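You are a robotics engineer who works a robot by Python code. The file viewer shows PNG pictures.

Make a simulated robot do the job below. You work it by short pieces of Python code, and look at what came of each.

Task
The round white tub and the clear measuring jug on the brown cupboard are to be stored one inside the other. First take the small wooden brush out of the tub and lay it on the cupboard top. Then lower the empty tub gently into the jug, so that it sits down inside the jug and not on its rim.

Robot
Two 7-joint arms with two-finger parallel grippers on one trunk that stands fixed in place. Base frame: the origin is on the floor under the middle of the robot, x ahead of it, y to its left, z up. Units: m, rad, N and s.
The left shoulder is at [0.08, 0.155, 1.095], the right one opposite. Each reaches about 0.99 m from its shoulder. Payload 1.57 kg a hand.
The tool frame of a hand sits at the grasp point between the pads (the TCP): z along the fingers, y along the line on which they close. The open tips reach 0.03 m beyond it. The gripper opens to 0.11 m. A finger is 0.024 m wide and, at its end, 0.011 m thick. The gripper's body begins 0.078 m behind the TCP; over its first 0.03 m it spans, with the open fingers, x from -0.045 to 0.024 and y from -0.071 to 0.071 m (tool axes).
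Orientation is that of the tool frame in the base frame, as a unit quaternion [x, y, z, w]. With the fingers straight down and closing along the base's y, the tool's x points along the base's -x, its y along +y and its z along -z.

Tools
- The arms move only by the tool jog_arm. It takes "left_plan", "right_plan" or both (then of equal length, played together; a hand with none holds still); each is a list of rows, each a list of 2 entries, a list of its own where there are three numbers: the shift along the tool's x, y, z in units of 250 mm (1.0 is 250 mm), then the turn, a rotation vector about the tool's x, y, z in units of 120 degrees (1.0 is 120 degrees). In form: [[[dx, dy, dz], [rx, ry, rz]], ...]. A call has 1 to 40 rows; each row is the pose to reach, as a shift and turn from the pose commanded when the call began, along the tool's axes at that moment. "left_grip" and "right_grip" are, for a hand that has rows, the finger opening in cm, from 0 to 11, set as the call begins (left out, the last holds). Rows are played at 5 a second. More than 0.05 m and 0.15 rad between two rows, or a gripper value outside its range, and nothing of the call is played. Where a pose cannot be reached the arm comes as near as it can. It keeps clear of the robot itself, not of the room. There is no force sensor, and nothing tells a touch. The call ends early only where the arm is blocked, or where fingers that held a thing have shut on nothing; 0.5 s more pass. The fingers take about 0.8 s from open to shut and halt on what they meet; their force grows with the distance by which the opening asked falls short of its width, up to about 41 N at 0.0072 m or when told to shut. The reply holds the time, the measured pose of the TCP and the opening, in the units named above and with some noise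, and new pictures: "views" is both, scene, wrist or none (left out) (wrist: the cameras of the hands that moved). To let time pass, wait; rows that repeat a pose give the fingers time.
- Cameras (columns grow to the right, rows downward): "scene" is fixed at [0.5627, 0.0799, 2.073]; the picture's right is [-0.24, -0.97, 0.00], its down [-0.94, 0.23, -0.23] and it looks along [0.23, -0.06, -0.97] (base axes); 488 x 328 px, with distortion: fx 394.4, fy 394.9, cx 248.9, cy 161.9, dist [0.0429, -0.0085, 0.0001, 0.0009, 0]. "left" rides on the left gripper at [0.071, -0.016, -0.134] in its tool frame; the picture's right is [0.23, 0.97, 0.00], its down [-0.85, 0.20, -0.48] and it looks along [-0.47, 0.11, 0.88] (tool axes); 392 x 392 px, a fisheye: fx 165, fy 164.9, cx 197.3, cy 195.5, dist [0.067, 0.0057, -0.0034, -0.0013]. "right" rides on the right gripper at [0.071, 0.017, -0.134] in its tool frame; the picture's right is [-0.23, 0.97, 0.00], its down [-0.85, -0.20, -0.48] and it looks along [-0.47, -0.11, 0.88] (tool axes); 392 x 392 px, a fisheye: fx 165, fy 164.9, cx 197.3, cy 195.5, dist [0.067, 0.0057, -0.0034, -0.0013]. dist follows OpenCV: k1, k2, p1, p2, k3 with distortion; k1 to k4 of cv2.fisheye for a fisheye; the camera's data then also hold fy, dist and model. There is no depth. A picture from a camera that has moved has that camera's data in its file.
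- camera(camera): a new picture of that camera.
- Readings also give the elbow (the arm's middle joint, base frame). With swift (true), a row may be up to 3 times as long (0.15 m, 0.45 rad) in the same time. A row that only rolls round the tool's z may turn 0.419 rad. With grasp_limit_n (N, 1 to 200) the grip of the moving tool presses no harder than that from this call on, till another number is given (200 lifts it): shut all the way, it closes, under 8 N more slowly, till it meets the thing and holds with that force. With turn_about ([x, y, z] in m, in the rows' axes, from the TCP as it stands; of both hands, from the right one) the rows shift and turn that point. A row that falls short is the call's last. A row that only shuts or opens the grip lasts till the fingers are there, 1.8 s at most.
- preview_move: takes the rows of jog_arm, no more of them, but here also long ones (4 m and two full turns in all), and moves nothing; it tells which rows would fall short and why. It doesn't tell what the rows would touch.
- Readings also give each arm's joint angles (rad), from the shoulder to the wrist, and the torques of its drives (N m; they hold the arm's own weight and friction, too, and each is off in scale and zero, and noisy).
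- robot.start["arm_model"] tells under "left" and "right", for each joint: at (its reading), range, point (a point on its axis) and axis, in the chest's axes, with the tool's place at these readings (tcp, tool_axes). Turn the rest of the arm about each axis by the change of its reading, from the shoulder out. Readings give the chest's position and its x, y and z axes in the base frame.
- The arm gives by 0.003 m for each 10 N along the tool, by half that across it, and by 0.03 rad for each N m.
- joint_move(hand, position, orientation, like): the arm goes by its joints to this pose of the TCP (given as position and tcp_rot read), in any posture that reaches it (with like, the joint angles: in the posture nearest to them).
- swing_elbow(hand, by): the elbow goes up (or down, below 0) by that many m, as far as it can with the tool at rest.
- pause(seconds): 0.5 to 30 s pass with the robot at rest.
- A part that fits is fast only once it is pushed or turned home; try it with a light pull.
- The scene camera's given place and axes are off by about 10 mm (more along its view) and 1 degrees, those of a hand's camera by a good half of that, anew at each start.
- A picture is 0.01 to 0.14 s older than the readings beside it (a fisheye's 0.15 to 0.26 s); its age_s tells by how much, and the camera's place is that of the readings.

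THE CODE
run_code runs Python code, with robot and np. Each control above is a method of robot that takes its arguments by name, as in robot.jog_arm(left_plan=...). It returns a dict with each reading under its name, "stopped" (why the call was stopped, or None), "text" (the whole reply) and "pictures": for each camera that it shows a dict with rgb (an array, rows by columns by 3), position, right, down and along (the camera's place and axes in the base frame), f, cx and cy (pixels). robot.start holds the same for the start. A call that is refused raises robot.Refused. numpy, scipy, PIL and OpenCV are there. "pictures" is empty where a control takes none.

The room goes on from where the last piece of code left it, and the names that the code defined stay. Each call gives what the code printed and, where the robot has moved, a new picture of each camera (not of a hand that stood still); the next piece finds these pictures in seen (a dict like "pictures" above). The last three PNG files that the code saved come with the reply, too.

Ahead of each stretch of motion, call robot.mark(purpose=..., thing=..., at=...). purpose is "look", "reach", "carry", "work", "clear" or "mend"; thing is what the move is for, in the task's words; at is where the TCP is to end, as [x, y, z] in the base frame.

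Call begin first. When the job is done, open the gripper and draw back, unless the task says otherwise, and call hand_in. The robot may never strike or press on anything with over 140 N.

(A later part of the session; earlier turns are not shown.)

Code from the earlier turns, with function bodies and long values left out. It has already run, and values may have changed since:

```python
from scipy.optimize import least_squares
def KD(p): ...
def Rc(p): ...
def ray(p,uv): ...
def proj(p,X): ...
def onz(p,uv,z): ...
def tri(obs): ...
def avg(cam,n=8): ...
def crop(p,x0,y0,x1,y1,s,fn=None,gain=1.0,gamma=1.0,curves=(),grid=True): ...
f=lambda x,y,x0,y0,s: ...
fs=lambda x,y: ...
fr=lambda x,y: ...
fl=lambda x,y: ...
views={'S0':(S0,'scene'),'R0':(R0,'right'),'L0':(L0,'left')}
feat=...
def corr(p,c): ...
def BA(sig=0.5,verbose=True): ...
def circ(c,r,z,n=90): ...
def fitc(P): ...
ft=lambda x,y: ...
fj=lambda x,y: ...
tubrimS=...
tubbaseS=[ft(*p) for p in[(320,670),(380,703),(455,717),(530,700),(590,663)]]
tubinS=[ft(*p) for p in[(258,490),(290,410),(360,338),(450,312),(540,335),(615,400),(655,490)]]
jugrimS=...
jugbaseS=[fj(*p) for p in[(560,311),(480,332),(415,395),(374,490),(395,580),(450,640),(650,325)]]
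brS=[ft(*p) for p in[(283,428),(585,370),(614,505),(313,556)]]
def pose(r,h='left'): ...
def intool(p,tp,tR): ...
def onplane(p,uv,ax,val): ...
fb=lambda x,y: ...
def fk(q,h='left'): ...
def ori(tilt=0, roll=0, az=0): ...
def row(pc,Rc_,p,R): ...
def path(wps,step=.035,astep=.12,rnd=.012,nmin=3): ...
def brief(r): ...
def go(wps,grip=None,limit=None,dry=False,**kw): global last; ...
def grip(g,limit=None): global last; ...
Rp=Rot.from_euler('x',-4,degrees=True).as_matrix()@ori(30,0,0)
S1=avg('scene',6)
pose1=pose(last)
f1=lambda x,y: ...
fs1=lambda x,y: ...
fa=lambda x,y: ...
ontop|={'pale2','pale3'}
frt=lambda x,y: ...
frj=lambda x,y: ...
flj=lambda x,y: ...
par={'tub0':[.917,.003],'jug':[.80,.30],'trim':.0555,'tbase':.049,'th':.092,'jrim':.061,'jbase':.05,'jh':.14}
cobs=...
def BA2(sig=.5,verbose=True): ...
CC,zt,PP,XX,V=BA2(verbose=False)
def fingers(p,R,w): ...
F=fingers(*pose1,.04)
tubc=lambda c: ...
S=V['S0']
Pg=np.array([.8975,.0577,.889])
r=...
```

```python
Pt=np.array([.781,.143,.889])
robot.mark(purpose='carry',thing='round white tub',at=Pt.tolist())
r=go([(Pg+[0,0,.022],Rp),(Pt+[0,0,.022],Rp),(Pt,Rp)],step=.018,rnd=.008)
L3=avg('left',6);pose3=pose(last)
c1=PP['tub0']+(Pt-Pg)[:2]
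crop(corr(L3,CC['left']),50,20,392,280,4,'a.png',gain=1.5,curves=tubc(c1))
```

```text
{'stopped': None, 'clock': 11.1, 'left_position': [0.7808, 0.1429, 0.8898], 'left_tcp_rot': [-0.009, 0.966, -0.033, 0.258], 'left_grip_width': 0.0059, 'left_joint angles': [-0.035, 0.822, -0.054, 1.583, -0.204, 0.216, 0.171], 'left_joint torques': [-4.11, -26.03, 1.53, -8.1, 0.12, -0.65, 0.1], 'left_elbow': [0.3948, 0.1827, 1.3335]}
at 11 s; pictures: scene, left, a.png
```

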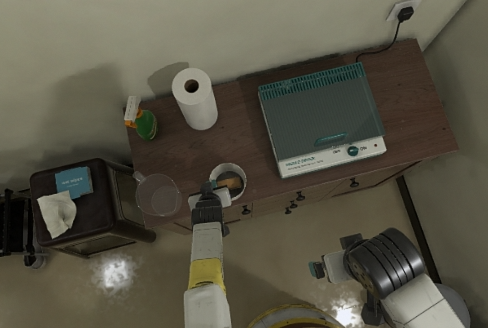

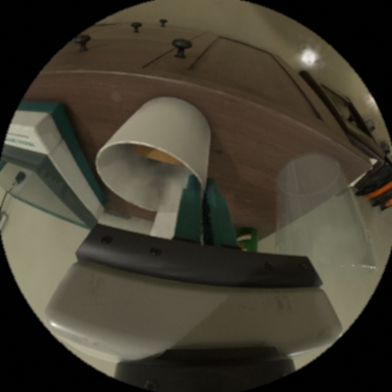

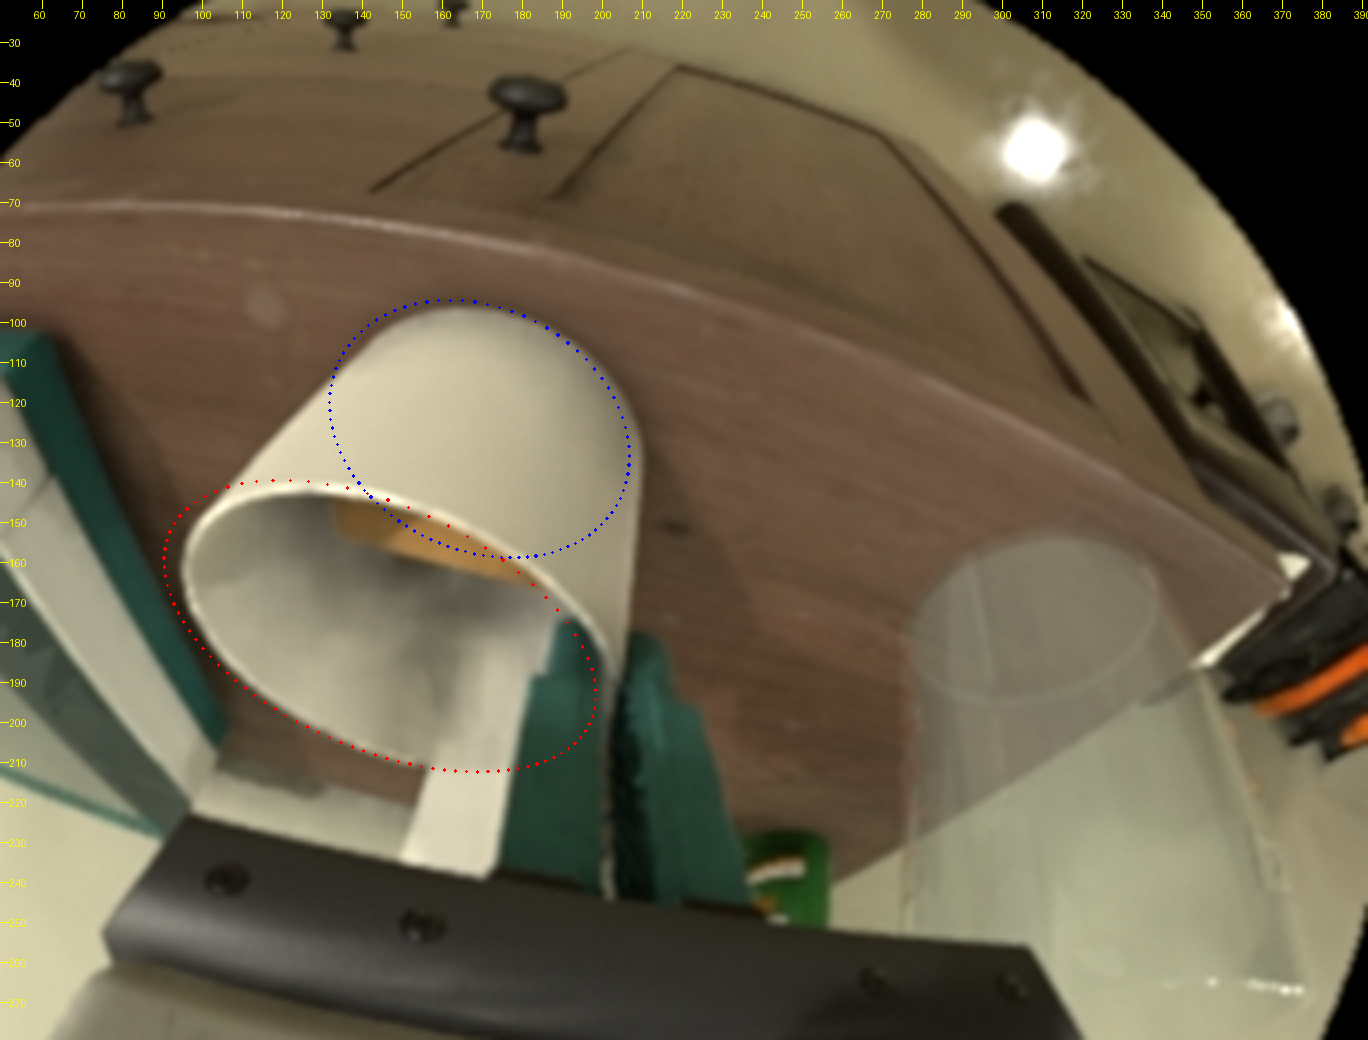

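```python
L3=avg('left',14);S3=avg('scene',8);views['L3']=(L3,'left')
jugc=lambda:[(circ(PP['jug'],PP['jrim'],zt+PP['jh']),'red'),(circ(PP['jug'],PP['jbase'],zt),'blue')]
crop(corr(L3,CC['left']),255,135,392,285,8,'a.png',gain=2.0,curves=jugc())
crop(corr(S3,CC['scene']),195,150,265,220,14,'b.png',gain=1.5,curves=tubc(c1))
```

```text
at 11 s; pictures: a.png, b.png
```

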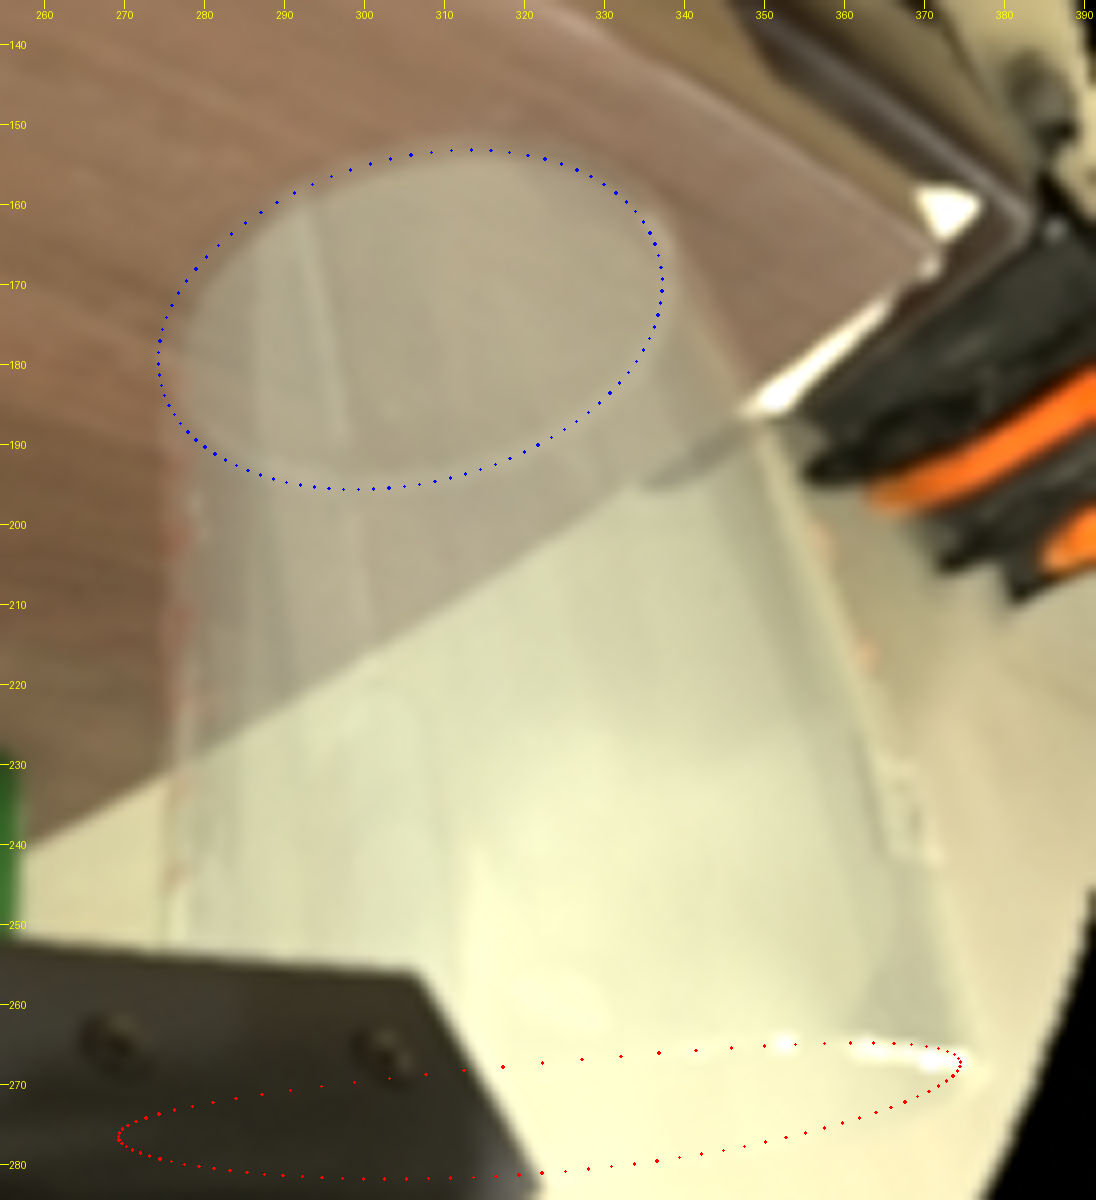

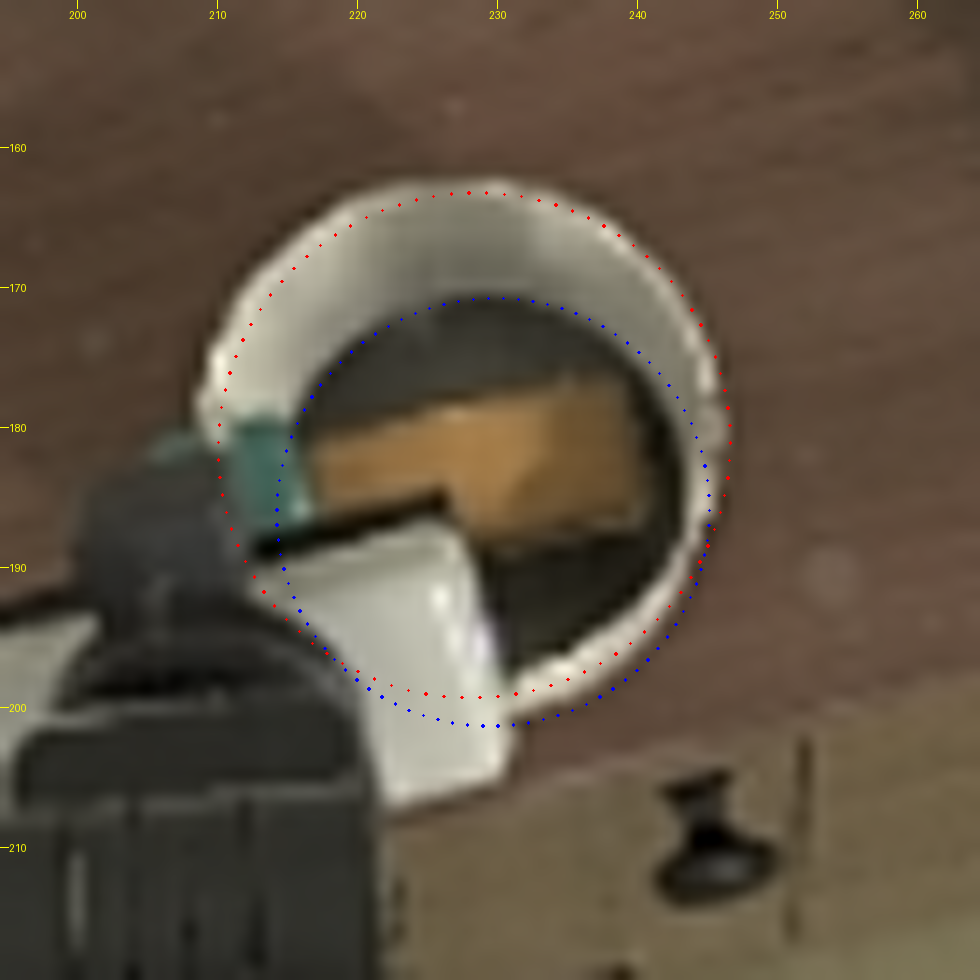

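```python
f3=lambda x,y:f(x,y,50,20,4);f3j=lambda x,y:f(x,y,255,135,8);fs3=lambda x,y:f(x,y,195,150,14)
feat['knot']['L3']=f3(677,526);feat['pale']['L3']=f3(264,307);feat['cFL']['L3']=f3j(940,262)
feat['kL'].update(L3=f3(528,94),S0=fs3(716,873));feat['k1']['L3']=f3(131,75)
cobs.append(('jug','jbase',None,'L3',[f3j(*p) for p in[(230,255),(300,198),(400,161),(480,150),(560,160),(640,212),(671,280),(640,375),(560,438),(460,475),(360,487),(260,470),(190,420),(175,360)]],1.5))
CC,zt,PP,XX,V=BA2()
S=V['S0']
B=onz(S,[fs3(*p) for p in[(312,443),(620,373),(645,522),(480,548)]],.845);print(B)
print(fitc(onz(S,[fs3(*p) for p in[(207,405),(240,305),(340,213),(470,187),(600,220),(690,315),(712,420),(700,520),(640,620),(565,670)]],zt+PP['th'])))
```

```text
zt 0.8006 0.0042
[[-0.002   0.0016  0.0126 -0.0078  0.0001 -0.001 ]
 [ 0.0008 -0.0008 -0.0089  0.0058  0.0014 -0.0124]
 [-0.0009 -0.0026  0.0012 -0.0094 -0.0016 -0.0051]]
{'tub0': ([0.9026, 0.0041], 0.0042), 'jug': ([0.789, 0.2985], 0.0042), 'trim': (0.0551, 0.0005), 'tbase': (0.0494, 0.0013), 'th': (0.0878, 0.0018), 'jrim': (0.0592, 0.0007), 'jbase': (0.0485, 0.0007), 'jh': (0.1395, 0.0025)}
cFL [0.7189 0.3785 0.8005] {'S0': [0.1, -0.6], 'R0': [-0.2, -0.1], 'L0': [0.1, 0.3], 'L3': [0.2, -0.1]}
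cFR [ 0.7271 -0.6606  0.8005] {'S0': [-0.7, -0.1], 'R0': [-0.4, 0.3], 'L0': [-0.7, -1.4]}
cBR [ 1.1381 -0.6596  0.8005] {'S0': [-0.1, 0.0], 'L0': [-0.6, 0.1]}
kL [0.7067 0.0572 0.6621] {'S0': [0.2, -0.2], 'R0': [0.3, -0.6], 'L3': [-0.0, 0.0]}
kR [ 0.7148 -0.3443  0.6599] {'S0': [0.1, 0.2], 'R0': [-0.1, 0.0], 'L0': [0.2, 0.3]}
k1 [ 0.7106 -0.1431  0.6613] {'S0': [0.3, 0.9], 'R0': [0.1, -0.5], 'L0': [0.0, -0.1], 'L3': [0.0, 1.1]}
k2 [ 0.712  -0.1425  0.4295] {'S0': [-0.0, 0.1], 'R0': [-0.1, 0.2], 'L0': [0.0, -0.1]}
k3 [ 0.7105 -0.1416  0.203 ] {'S0': [-0.1, -0.1], 'R0': [0.0, -0.0], 'L0': [-0.1, -0.1]}
dial [ 0.7894 -0.3054  0.8728] {'S0': [0.3, 0.1], 'R0': [0.3, 0.0], 'L0': [0.1, 0.1]}
plug [ 1.1352 -0.5417  0.9958] {'S0': [-0.1, -0.1], 'L0': [-0.3, -0.2]}
knot [0.7998 0.1592 0.7997] {'S0': [0.1, 0.2], 'L0': [0.0, 0.0], 'L1': [0.2, -0.1], 'L3': [-0.2, 0.4]}
pale [0.7523 0.017  0.8002] {'S0': [0.3, -0.2], 'R0': [0.0, 0.3], 'L1': [0.2, -0.1], 'L3': [-0.1, 0.1]}
floor [0.7329 0.3689 0.0746] {'S0': [0.4, -0.1], 'R0': [0.2, 0.0], 'L0': [0.6, -0.0]}
pale2 [0.8466 0.1718 0.8008] {'S0': [-0.3, 0.0], 'L1': [-0.1, -0.1]}
pale3 [0.8949 0.2476 0.8008] {'S0': [-0.2, 0.1], 'L1': [-0.1, -0.1]}
lid [ 1.055  -0.0703  0.9027] {'S0': [0.3, 0.0], 'L1': [0.2, 0.1]}
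('tub0', 'trim', 'th', 'S0') [ 0.   0.1  0.1  0.2  0.  -0.   0.2  0.2  0.3  0.   0.1  0.3  0.3  0.1
 -0.1 -0.1]
('tub0', 'tbase', None, 'S0') [-0.3 -0.3 -0.4 -0.2 -0. ]
('tub0', 'trim', 'th', 'L1') [-0.1 -0.4 -0.4 -0.3 -0.1  0.1  0.2 -0.3 -0.4 -0.4  0.5  0.2 -0.1 -0.2
 -0.4 -0.2 -0.1  0.2  0.1]
('tub0', 'tbase', None, 'L1') [-0.1  0.   0.5  0.7  0.4]
('jug', 'jrim', 'jh', 'S0') [-0.2 -0.3  0.2  0.3  0.3  0.2 -0.3 -0.1 -0.2  0.1 -0.2]
('jug', 'jbase', None, 'S0') [ 0.  -0.1  0.3 -0.3 -0.   0.2 -0.4]
('jug', 'jbase', None, 'L0') [-0.1 -0.4 -0.5 -0.  -0. ]
('jug', 'jbase', None, 'R0') [-0.1  0.2  0.1  0.2 -0.1]
('jug', 'jrim', 'jh', 'R0') [ 0.2  0.4  0.2 -0.3  0.4]
('jug', 'jrim', 'jh', 'L1') [-1.8  0.3]
('jug', 'jbase', None, 'L3') [ 1.2  0.5  0.5  0.2  0.   0.3 -0.5 -1.1 -0.6 -0.2 -0.2 -0.3 -0.1  0.7]
[[0.80213514 0.12575246 0.845     ]
 [0.80103515 0.0552441  0.845     ]
 [0.76691571 0.05776158 0.845     ]
 [0.7700672  0.09475841 0.845     ]]
(array([0.78765331, 0.09291261]), np.float64(0.055486317990967794))
at 11 s; pictures: none, as the robot has not moved
```

```python
Rb=ori(0,87)
robot.mark(purpose='clear',thing='round white tub',at=[.775,.143,.935])
r=grip(5.0)
robot.mark(purpose='reach',thing='small wooden brush',at=[.786,.092,.845])
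r=go([((.772,.146,.945),Rp),((.786,.092,.945),Rb)],step=.025,astep=.135,rnd=.01)
L4=avg('left',8);pose4=pose(last)
c1=np.array([.7877,.0929])
crop(corr(L4,CC['left']),60,40,340,280,5,'a.png',gain=1.5,curves=tubc(c1)+jugc()+[(B,'yellow')])
```

```text
{'stopped': None, 'clock': 12.3, 'left_position': [0.7808, 0.1431, 0.89], 'left_tcp_rot': [-0.01, 0.965, -0.032, 0.26], 'left_grip_width': 0.0501, 'left_joint angles': [-0.035, 0.82, -0.056, 1.587, -0.204, 0.209, 0.171], 'left_joint torques': [-3.44, -25.55, 1.99, -7.79, 0.09, -0.59, 0.05], 'left_elbow': [0.3925, 0.1838, 1.3323]}
{'stopped': None, 'clock': 16.2, 'left_position': [0.7851, 0.0931, 0.9456], 'left_tcp_rot': [-0.687, 0.727, -0.001, 0.0], 'left_grip_width': 0.0501, 'left_joint angles': [-0.269, 1.1, -0.435, 0.812, 0.236, 1.283, 1.506], 'left_joint torques': [-4.18, -29.82, -0.48, -8.81, 0.15, 0.01, 0.01], 'left_elbow': [0.4377, 0.098, 1.2499]}
at 16 s; pictures: scene, left, a.png
```

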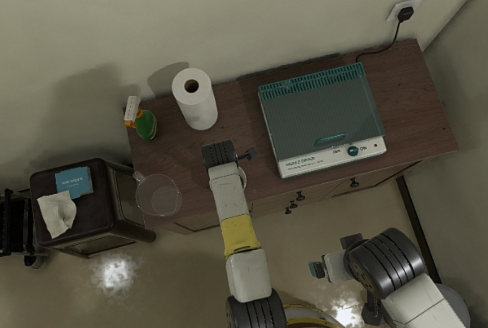

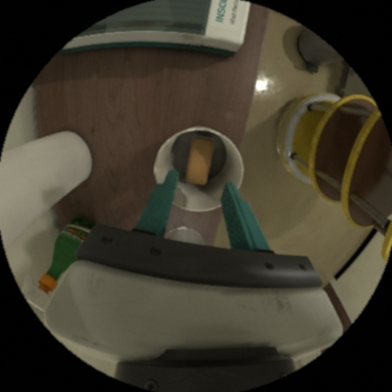

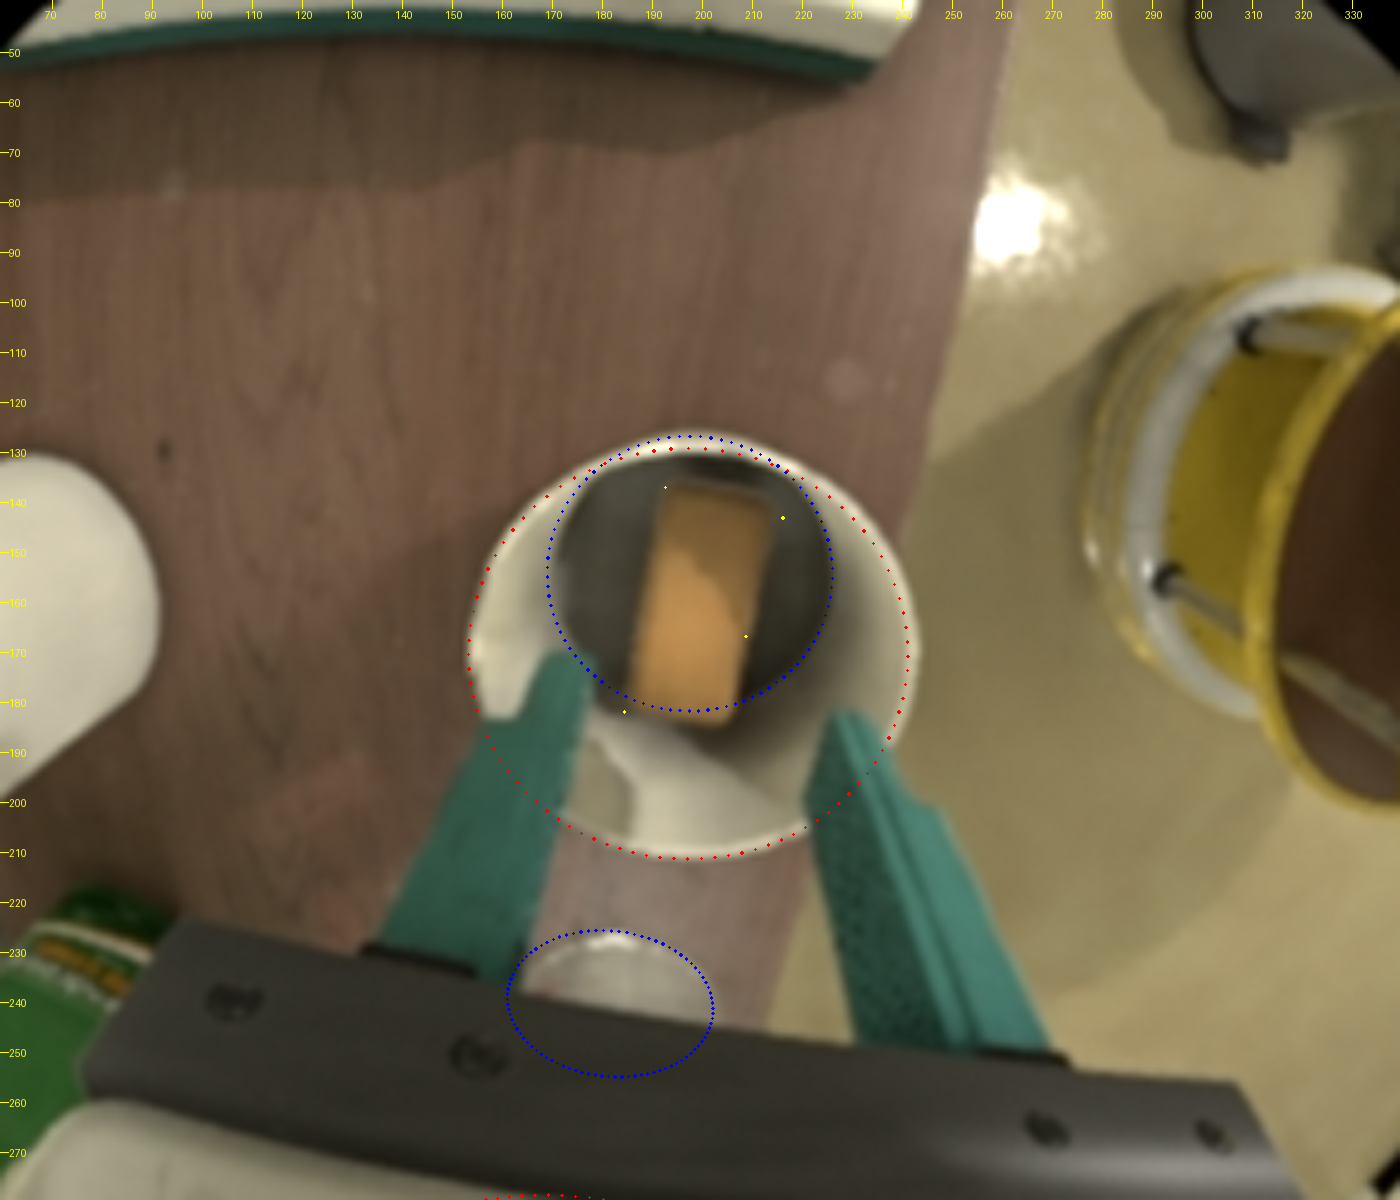

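```python
f4=lambda x,y:f(x,y,60,40,5)
views['L4']=(L4,'left')
feat['pale']['L4']=f4(846,379)
feat['knot2']={'S0':ft(105,243),'L4':f4(164,451)}
par['tub1']=[.787,.092]
cobs.append(('tub1','trim','th','L4',[f4(*p) for p in[(690,443),(780,466),(860,527),(905,600),(915,660),(895,735),(790,833),(690,857),(600,836),(470,660),(482,575),(530,508),(600,462)]],1.))
CC,zt,PP,XX,V=BA2(verbose=False);S=V['S0']
br4=[f4(*p) for p in[(664,481),(778,497),(735,728),(626,716)]]
for z in(.835,.84,.845):
    P=onz(V['L4'],br4,z);print(z,np.round(P,4).tolist(),P.mean(0))
    P=onz(S,brS,z);print('   ',np.round(P[:,:2],4).tolist(),np.round((proj(V['L1'],P)-[105,70]+.5)*7).tolist())
print('device base',onz(V['L4'],[f4(865,85),f4(600,48),f4(300,44)],zt))
R4=avg('right',8)
crop(corr(R4,CC['right']),215,150,345,290,8,'b.png',gain=1.8,curves=tubc(PP['tub1'])+[(fingers(*pose4,.05),'yellow')])
crop(V['L4'],145,115,255,225,10,'a.png',gain=1.3,curves=tubc(PP['tub1']))
```

```text
zt 0.8013 0.0039
[[-0.0012  0.0017  0.0122 -0.0077  0.0004 -0.0011]
 [ 0.0004 -0.0007 -0.0094  0.0057  0.0005 -0.0124]
 [-0.0021 -0.0026  0.0005 -0.0091 -0.0017 -0.0049]]
{'tub0': ([0.9021, 0.003], 0.0017), 'jug': ([0.7886, 0.2973], 0.0015), 'trim': (0.0551, 0.0005), 'tbase': (0.0495, 0.0012), 'th': (0.0878, 0.0017), 'jrim': (0.0592, 0.0007), 'jbase': (0.0485, 0.0006), 'jh': (0.1396, 0.0025), 'tub1': ([0.7887, 0.0917], 0.0012)}
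0.835 [[0.8031, 0.0549, 0.835], [0.7695, 0.0535, 0.835], [0.7671, 0.1296, 0.835], [0.8029, 0.1317, 0.835]] [0.7856932  0.09242687 0.835     ]
    [[0.921, 0.0388], [0.9178, -0.0322], [0.8848, -0.0308], [0.8897, 0.0393]] [[635.0, 513.0], [320.0, 421.0], [326.0, 292.0], [668.0, 398.0]]
0.84 [[0.8031, 0.0542, 0.84], [0.7702, 0.0528, 0.84], [0.7678, 0.1273, 0.84], [0.8029, 0.1293, 0.84]] [0.78600678 0.09089895 0.84      ]
    [[0.9196, 0.039], [0.9163, -0.0318], [0.8835, -0.0303], [0.8884, 0.0394]] [[633.0, 524.0], [313.0, 430.0], [319.0, 300.0], [665.0, 407.0]]
0.845 [[0.8031, 0.0534, 0.845], [0.7708, 0.052, 0.845], [0.7685, 0.125, 0.845], [0.8029, 0.127, 0.845]] [0.78632036 0.08937103 0.845     ]
    [[0.9181, 0.0392], [0.9149, -0.0313], [0.8822, -0.0299], [0.887, 0.0396]] [[630.0, 534.0], [306.0, 439.0], [311.0, 308.0], [663.0, 417.0]]
device base [[ 0.76519898 -0.07832323  0.80130065]
 [ 0.84635368 -0.07455312  0.80130065]
 [ 0.94397706 -0.0713996   0.80130065]]
at 16 s; pictures: b.png, a.png
```

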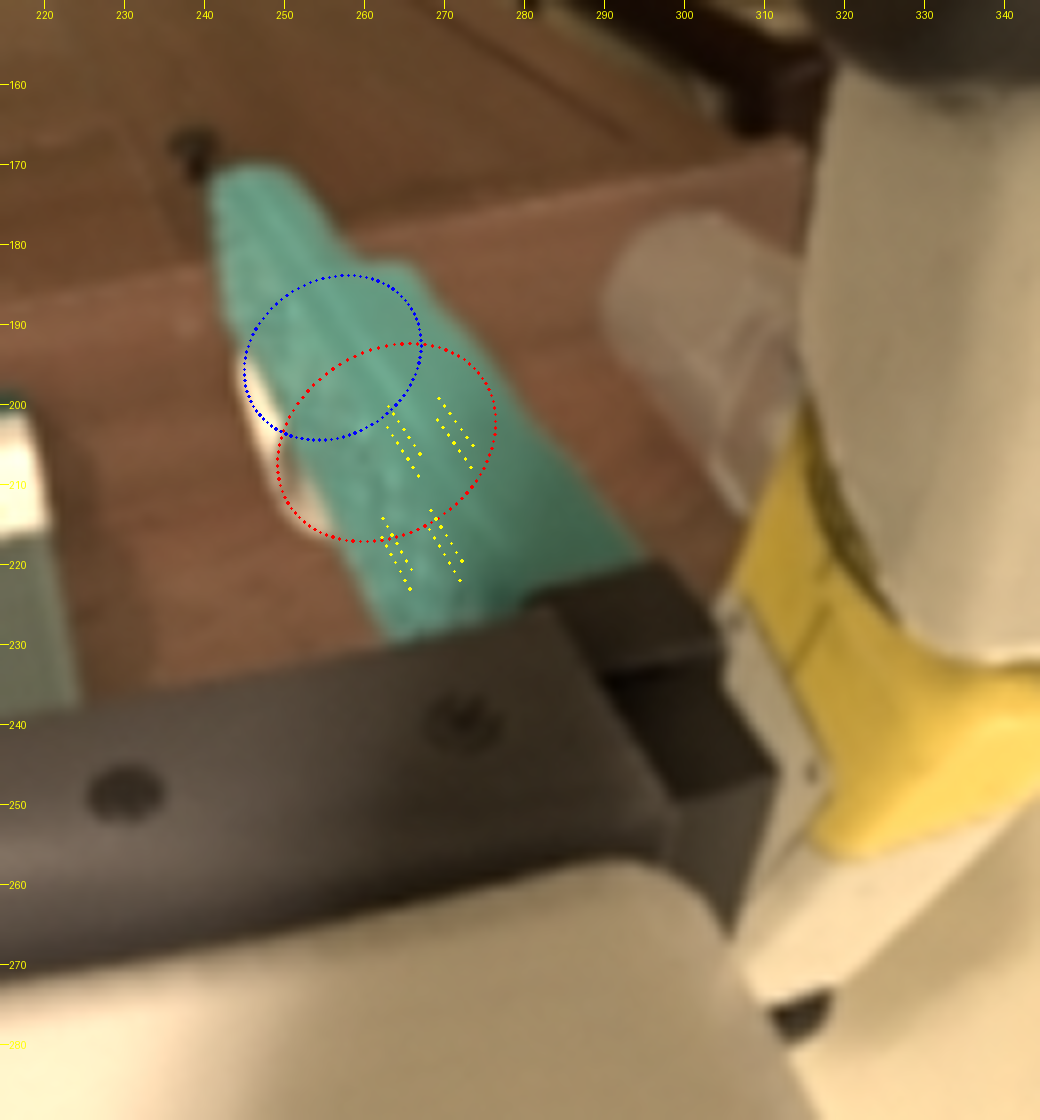

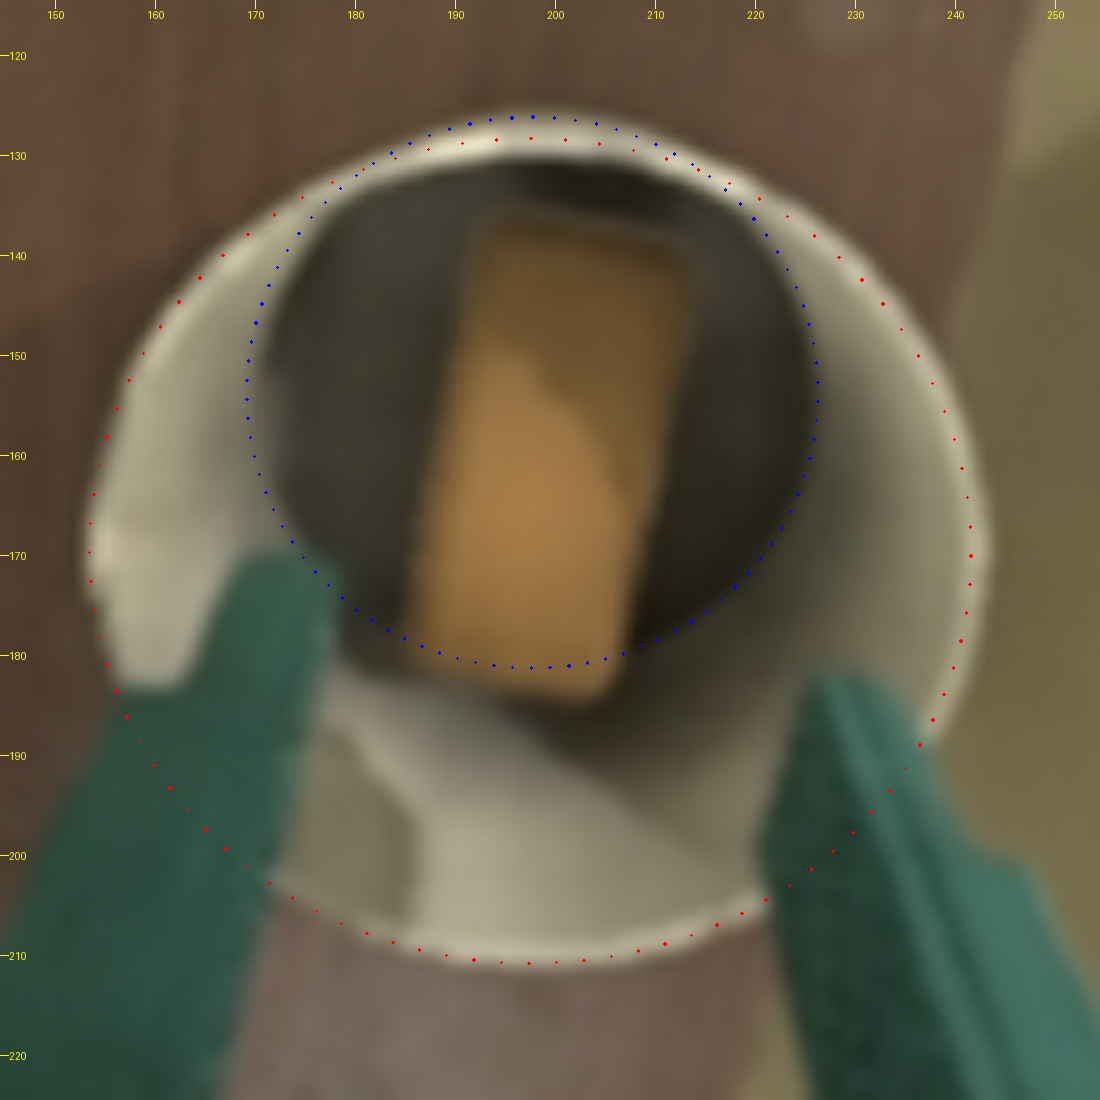

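```python
Rb=ori(0,89.5);Pb=np.array([.7865,.091,.848])
robot.mark(purpose='reach',thing='small wooden brush',at=Pb.tolist())
r=go([(Pb,Rb)],step=.022)
if r and not r['stopped']:
    r=grip(0,18)
    L5=avg('left',6);pose5=pose(last)
    crop(corr(L5,CC['left']),60,60,340,280,4,'a.png',gain=1.6,curves=tubc(PP['tub1']))
```

```text
{'stopped': None, 'clock': 17.9, 'left_position': [0.7857, 0.0914, 0.8483], 'left_tcp_rot': [-0.703, 0.711, 0.0, -0.001], 'left_grip_width': 0.0501, 'left_joint angles': [-0.248, 1.218, -0.419, 0.852, 0.26, 1.131, 1.536], 'left_joint torques': [-3.82, -29.48, -1.04, -8.65, 0.06, 0.04, 0.11], 'left_elbow': [0.4511, 0.0944, 1.2092]}
{'stopped': None, 'clock': 19.4, 'left_position': [0.7856, 0.0915, 0.8486], 'left_tcp_rot': [-0.702, 0.712, -0.001, 0.0], 'left_grip_width': 0.0331, 'left_joint angles': [-0.248, 1.215, -0.419, 0.857, 0.26, 1.126, 1.534], 'left_joint torques': [-4.62, -30.51, -1.1, -8.12, 0.11, -0.07, 0.03], 'left_elbow': [0.4499, 0.0933, 1.2106]}
at 19 s; pictures: scene, left, a.png
```

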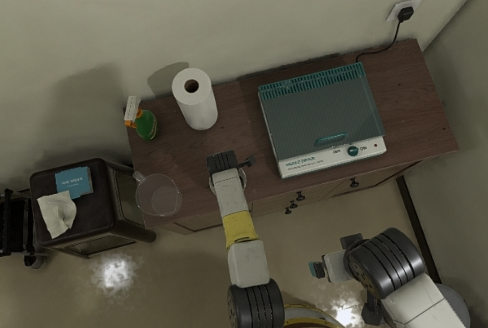

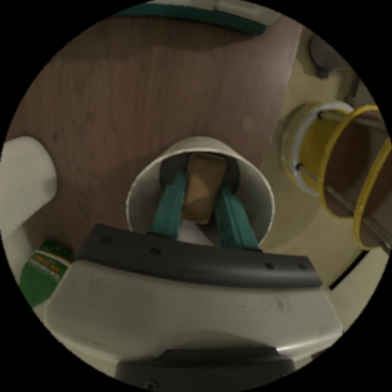

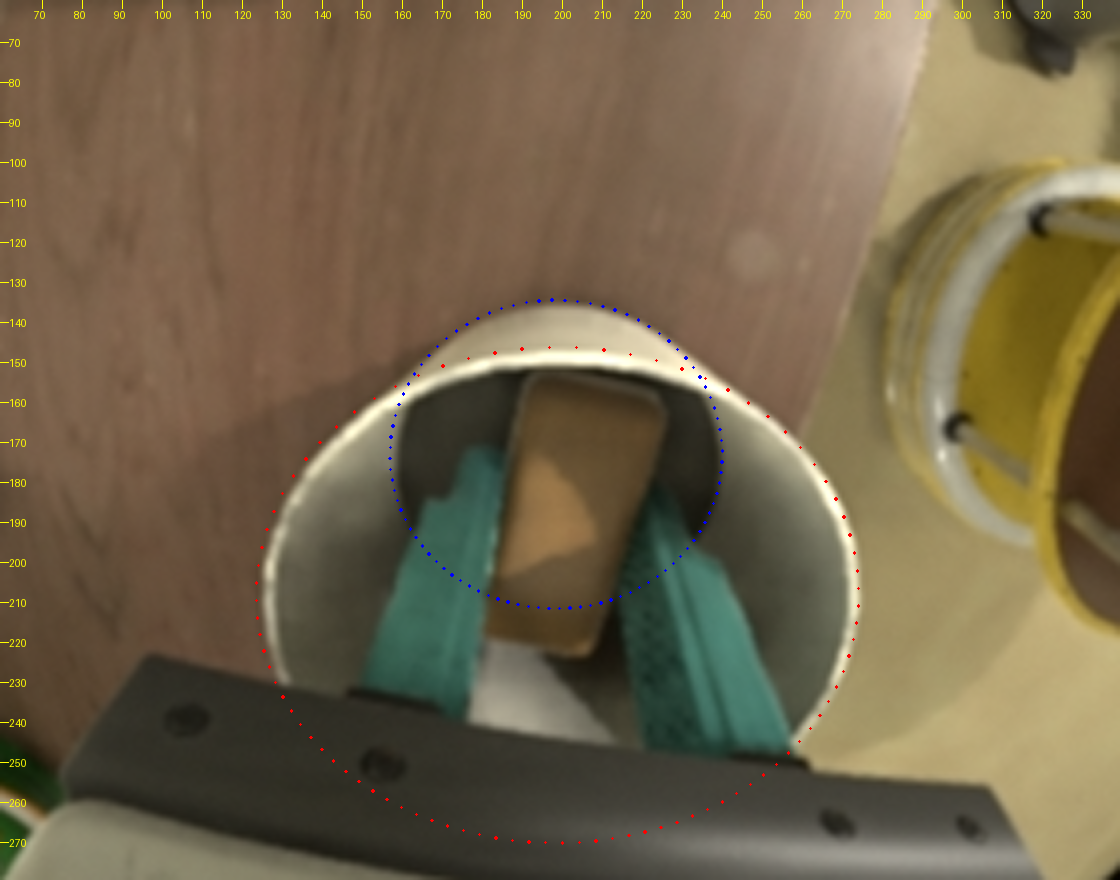

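```python
f5=lambda x,y:f(x,y,60,60,4);f4b=lambda x,y:f(x,y,145,115,10)
views['L5']=(L5,'left');feat['pale']['L5']=f5(753,254)
par['tfl']=.047;par['tfh']=.005
cobs+= [('tub1','trim','th','L5',[f5(*p) for p in[(560,358),(640,364),(720,388),(790,437),(835,510),(853,595),(838,680),(800,735),(470,368),(400,395),(335,447),(290,510),(270,600),(280,675)]],.7),
('tub1','tbase',None,'L5',[f5(*p) for p in[(560,303),(500,312),(620,314),(470,325),(655,332)]],1.),
('tub1','tfl','tfh','L5',[f5(*p) for p in[(404,420),(398,460),(404,505),(714,425),(720,460),(713,510)]],1.),
('tub1','tfl','tfh','L4',[f4b(*p) for p in[(310,250),(275,330),(272,410),(295,510),(790,280),(815,370),(808,450),(770,540)]],1.),
('tub0','tfl','tfh','S0',tubinS,.6)]
CC,zt,PP,XX,V=BA2();S=V['S0']
```

```text
zt 0.799 0.0044
[[-0.      0.0035  0.0107 -0.0069 -0.0002 -0.0007]
 [ 0.0001 -0.0018 -0.0093  0.0063  0.     -0.0122]
 [-0.0017 -0.0052  0.0006 -0.0112 -0.0013 -0.0038]]
{'tub0': ([0.9021, 0.0025], 0.0016), 'jug': ([0.7881, 0.2978], 0.0016), 'trim': (0.0553, 0.0005), 'tbase': (0.0502, 0.0008), 'th': (0.0866, 0.0014), 'jrim': (0.0594, 0.0007), 'jbase': (0.0486, 0.0006), 'jh': (0.1395, 0.0024), 'tub1': ([0.7875, 0.091], 0.0012), 'tfl': (0.0474, 0.0009), 'tfh': (0.003, 0.0042)}
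cFL [0.7179 0.3779 0.799 ] {'S0': [0.1, -0.6], 'R0': [-0.2, -0.2], 'L0': [0.1, 0.2], 'L3': [0.2, -0.1]}
cFR [ 0.7258 -0.6636  0.7989] {'S0': [-0.7, -0.1], 'R0': [-0.4, 0.3], 'L0': [-0.8, -1.3]}
cBR [ 1.1378 -0.663   0.7989] {'S0': [-0.1, 0.1], 'L0': [-0.7, 0.2]}
kL [0.7057 0.056  0.6598] {'S0': [0.1, -0.2], 'R0': [0.3, -0.6], 'L3': [-0.0, 0.0]}
kR [ 0.7138 -0.3468  0.657 ] {'S0': [0.1, 0.1], 'R0': [-0.2, 0.0], 'L0': [0.2, 0.3]}
k1 [ 0.7097 -0.1449  0.6585] {'S0': [0.3, 0.9], 'R0': [0.1, -0.5], 'L0': [0.1, -0.1], 'L3': [0.0, 1.1]}
k2 [ 0.7113 -0.1444  0.4259] {'S0': [-0.0, 0.1], 'R0': [-0.0, 0.3], 'L0': [0.0, -0.1]}
k3 [ 0.71   -0.1436  0.1974] {'S0': [-0.0, -0.1], 'R0': [0.1, 0.0], 'L0': [-0.1, -0.2]}
dial [ 0.7884 -0.3076  0.8711] {'S0': [0.3, 0.1], 'R0': [0.2, -0.0], 'L0': [0.1, 0.1]}
plug [ 1.1353 -0.5453  0.9939] {'S0': [-0.1, -0.1], 'L0': [-0.2, -0.2]}
knot [0.7986 0.158  0.7982] {'S0': [0.2, 0.3], 'L0': [0.0, -0.0], 'L1': [0.2, -0.1], 'L3': [-0.2, 0.4]}
pale [0.7509 0.0158 0.7987] {'S0': [0.3, -0.1], 'R0': [-0.0, 0.2], 'L1': [0.2, -0.2], 'L3': [-0.1, 0.1], 'L4': [-0.1, 0.8], 'L5': [-0.0, -0.2]}
floor [0.7327 0.3688 0.0695] {'S0': [0.4, -0.1], 'R0': [0.3, 0.1], 'L0': [0.6, -0.1]}
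pale2 [0.8454 0.1707 0.7992] {'S0': [-0.2, 0.1], 'L1': [-0.1, -0.0]}
pale3 [0.894  0.2467 0.7991] {'S0': [-0.1, 0.1], 'L1': [-0.1, -0.0]}
lid [ 1.055  -0.0723  0.9005] {'S0': [0.3, 0.0], 'L1': [0.2, 0.1]}
knot2 [0.9862 0.0685 0.7991] {'S0': [-0.2, -0.1], 'L4': [0.1, -0.1]}
('tub0', 'trim', 'th', 'S0') [-0.   0.   0.1  0.1 -0.  -0.1  0.2  0.2  0.3  0.1  0.1  0.4  0.3  0.1
 -0.1 -0.2]
('tub0', 'tbase', None, 'S0') [-0.2 -0.2 -0.3 -0.   0.2]
('tub0', 'trim', 'th', 'L1') [-0.1 -0.4 -0.4 -0.3 -0.1  0.1  0.1 -0.5 -0.7 -0.7  0.2  0.  -0.3 -0.4
 -0.6 -0.3 -0.3  0.1  0.1]
('tub0', 'tbase', None, 'L1') [0.1 0.  0.4 0.6 0.3]
('jug', 'jrim', 'jh', 'S0') [-0.2 -0.3  0.2  0.3  0.3  0.2 -0.3 -0.2 -0.1  0.1 -0.2]
('jug', 'jbase', None, 'S0') [ 0.  -0.1  0.3 -0.3 -0.   0.2 -0.4]
('jug', 'jbase', None, 'L0') [-0.2 -0.3 -0.5  0.1  0.1]
('jug', 'jbase', None, 'R0') [-0.1  0.2  0.1  0.2 -0.1]
('jug', 'jrim', 'jh', 'R0') [ 0.2  0.4  0.2 -0.2  0.4]
('jug', 'jrim', 'jh', 'L1') [-1.8  0.5]
('jug', 'jbase', None, 'L3') [ 1.1  0.4  0.4  0.1 -0.   0.3 -0.4 -1.  -0.6 -0.2 -0.2 -0.3 -0.2  0.6]
('tub1', 'trim', 'th', 'L4') [-0.6  0.6  1.1  0.  -0.7 -0.5  0.1 -0.5 -0.2 -1.  -1.5 -0.9 -0.7]
('tub1', 'trim', 'th', 'L5') [ 0.6  0.1 -0.9 -0.9  0.7  0.9 -0.1  0.5 -0.  -0.2  0.5  0.6  0.7 -0.6]
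('tub1', 'tbase', None, 'L5') [-0.  -0.3  0.1 -0.4  0.2]
('tub1', 'tfl', 'tfh', 'L5') [-0.5 -0.3 -0.4 -0.1 -0.3 -0.6]
('tub1', 'tfl', 'tfh', 'L4') [ 0.1  0.4  1.1  0.8 -0.7 -0.5 -0.1  0. ]
('tub0', 'tfl', 'tfh', 'S0') [ 0.2  0.6  0.2  0.   0.3  0.5 -0.1]
at 19 s; pictures: none, as the robot has not moved
```

```python
Pl=np.array([.780,-.019,.8445])
wp=[(Pb+[0,0,.105],Rb),(Pl+[0,0,.108],Rb),(Pl,Rb)]
go(wp,step=.025,rnd=.008,dry=True)
for y in(-.04,-.06,-.08):
    go([(Pb+[0,0,.105],Rb),((.77,y,.953),Rb),((.77,y,.85),Rb)],step=.025,rnd=.008,dry=True)
S5=avg('scene',4)
crop(S5,170,130,400,328,5,'a.png',gain=1.3)
print(fk(last['left_joint angles'])[2])
```

```text
17 rows; NOT MOVED: every row is in reach
18 rows; NOT MOVED: every row is in reach
19 rows; NOT MOVED: every row is in reach
20 rows; NOT MOVED: every row is in reach
[[0.07937168 0.13115615 0.94606628]
 [0.07944221 0.15508416 1.09416249]
 [0.18631558 0.13485533 1.13894508]
 [0.45148741 0.09442794 1.20890559]
 [0.56820474 0.08731811 1.19496809]
 [0.78186865 0.09205527 1.09376981]
 [0.78209978 0.09195153 1.02376935]]
at 19 s; pictures: scene, a.png
```

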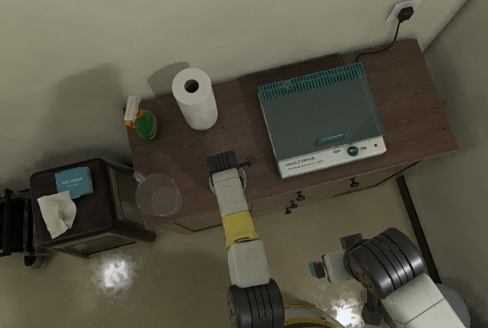

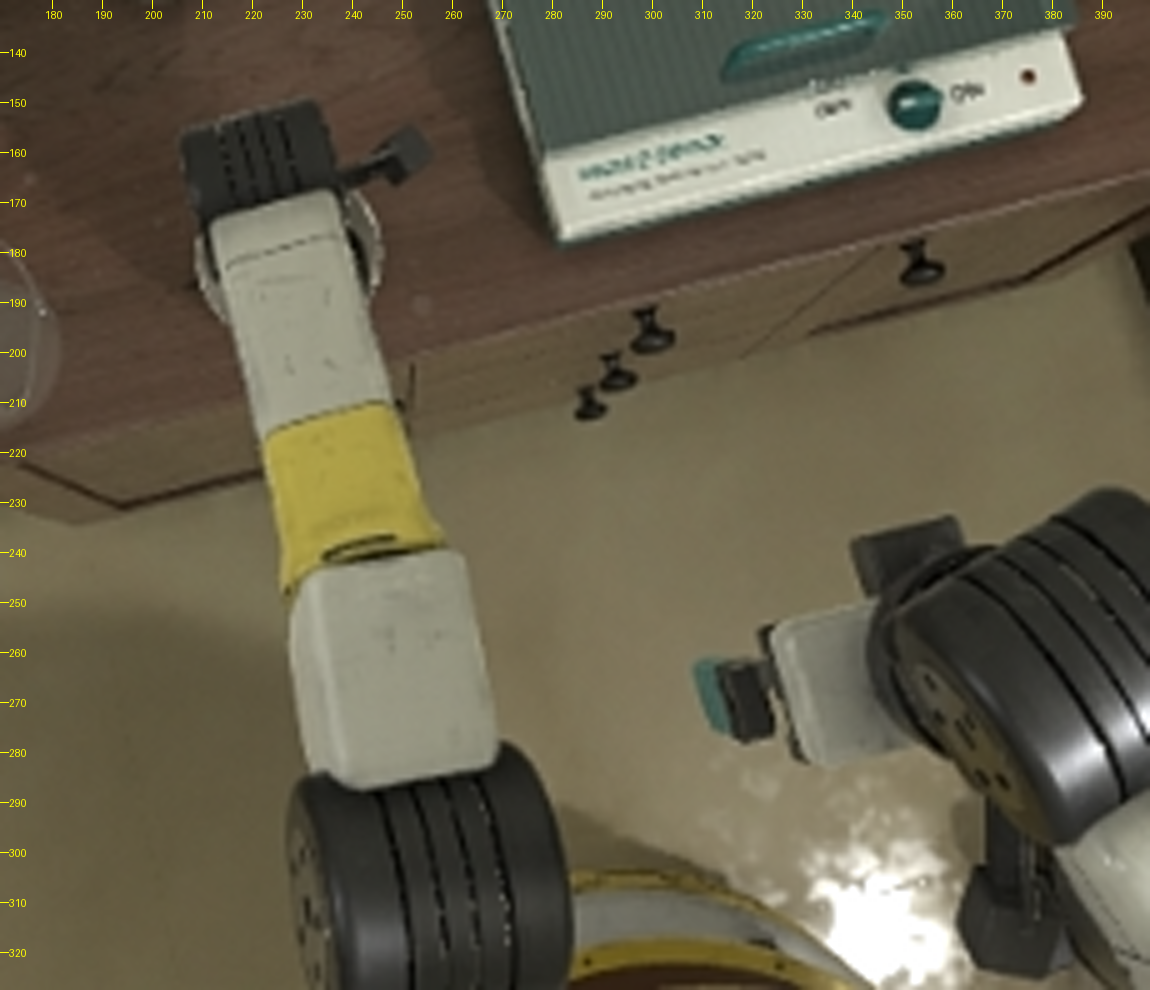

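```python
Pl=np.array([.780,-.017,.8445])
wp=[(Pb+[0,0,.105],Rb),(Pl+[0,0,.108],Rb),(Pl,Rb)]
robot.mark(purpose='carry',thing='small wooden brush',at=Pl.tolist())
r=go(wp,step=.02,rnd=.008)
L6=avg('left',6);pose6=pose(last);R6=avg('right',6)
crop(corr(L6,CC['left']),60,60,340,280,4,'a.png',gain=1.6,curves=tubc(PP['tub1']))
crop(R6,180,140,300,260,8,'b.png',gain=1.8)
```

```text
{'stopped': None, 'clock': 23.9, 'left_position': [0.7793, -0.0176, 0.8451], 'left_tcp_rot': [-0.703, 0.711, 0.0, -0.001], 'left_grip_width': 0.0331, 'left_joint angles': [-0.375, 1.286, -0.405, 0.756, 0.253, 1.173, 1.702], 'left_joint torques': [-4.62, -31.55, -0.81, -8.39, 0.2, -0.09, 0.03], 'left_elbow': [0.4425, 0.0402, 1.1895]}
at 24 s; pictures: scene, left, a.png, b.png
```

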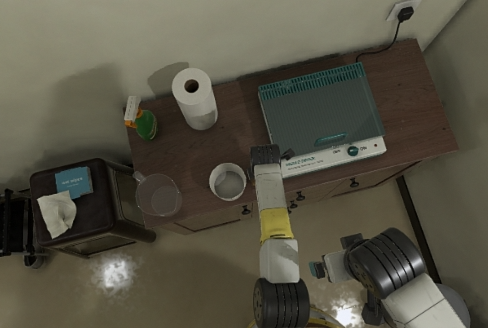

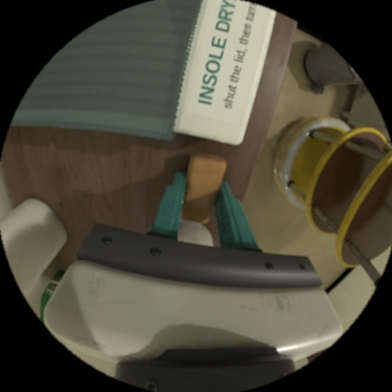

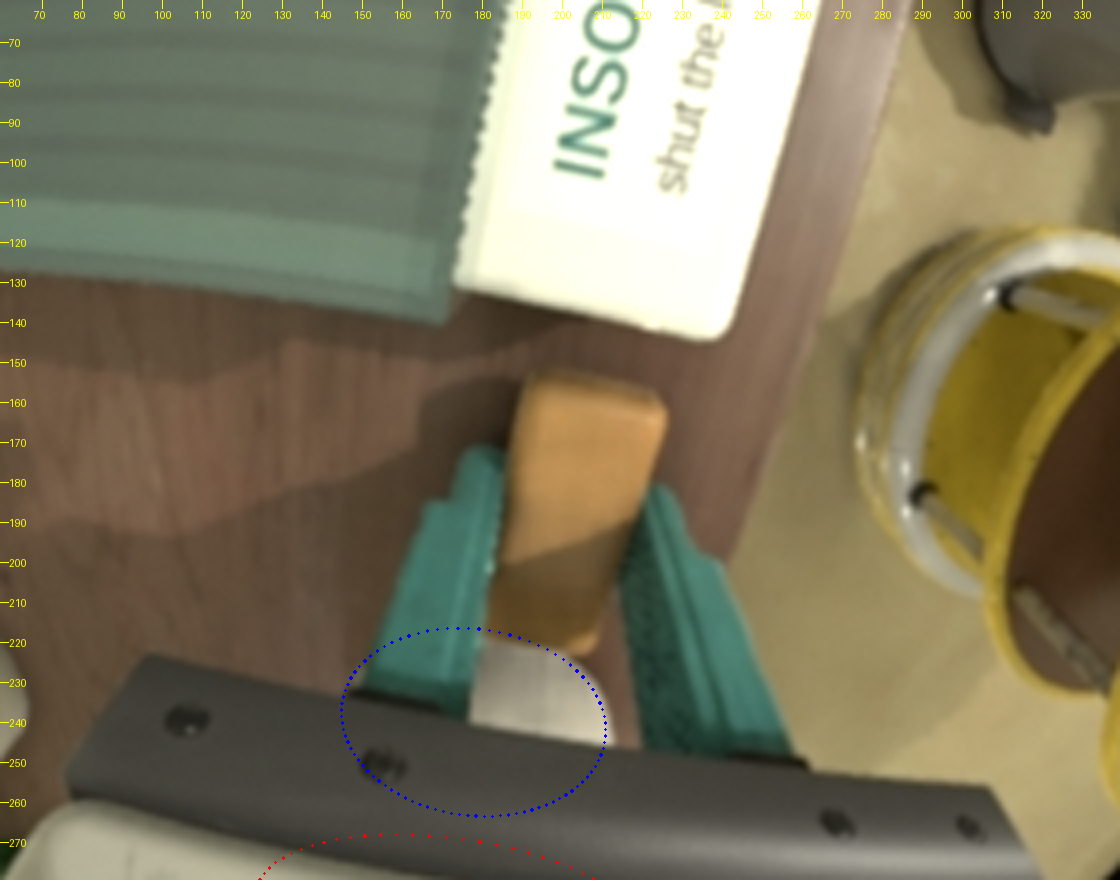

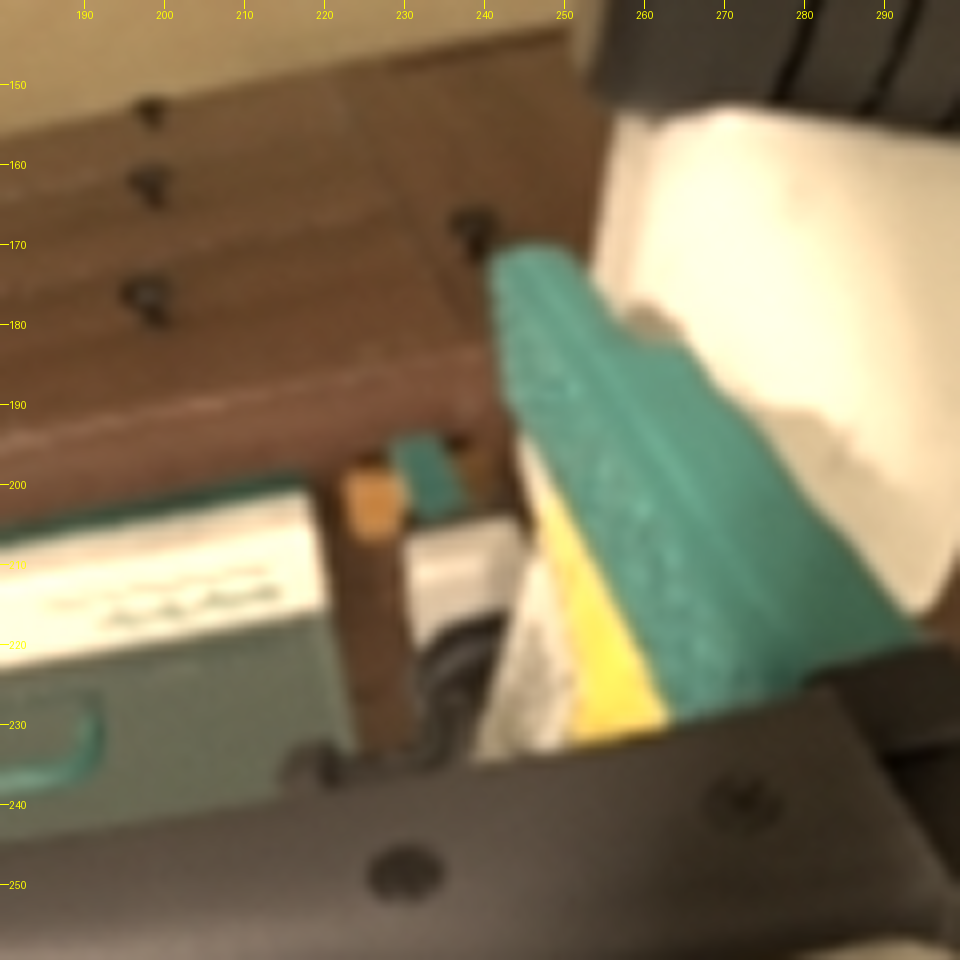

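```python
S6=avg('scene',14)
crop(corr(S6,CC['scene']),125,150,255,225,11,'a.png',gain=1.7,curves=tubc(PP['tub1'])+jugc())
crop(corr(S6,CC['scene']),125,150,255,225,11,'b.png',gain=1.9)
```

```text
at 24 s; pictures: a.png, b.png
```

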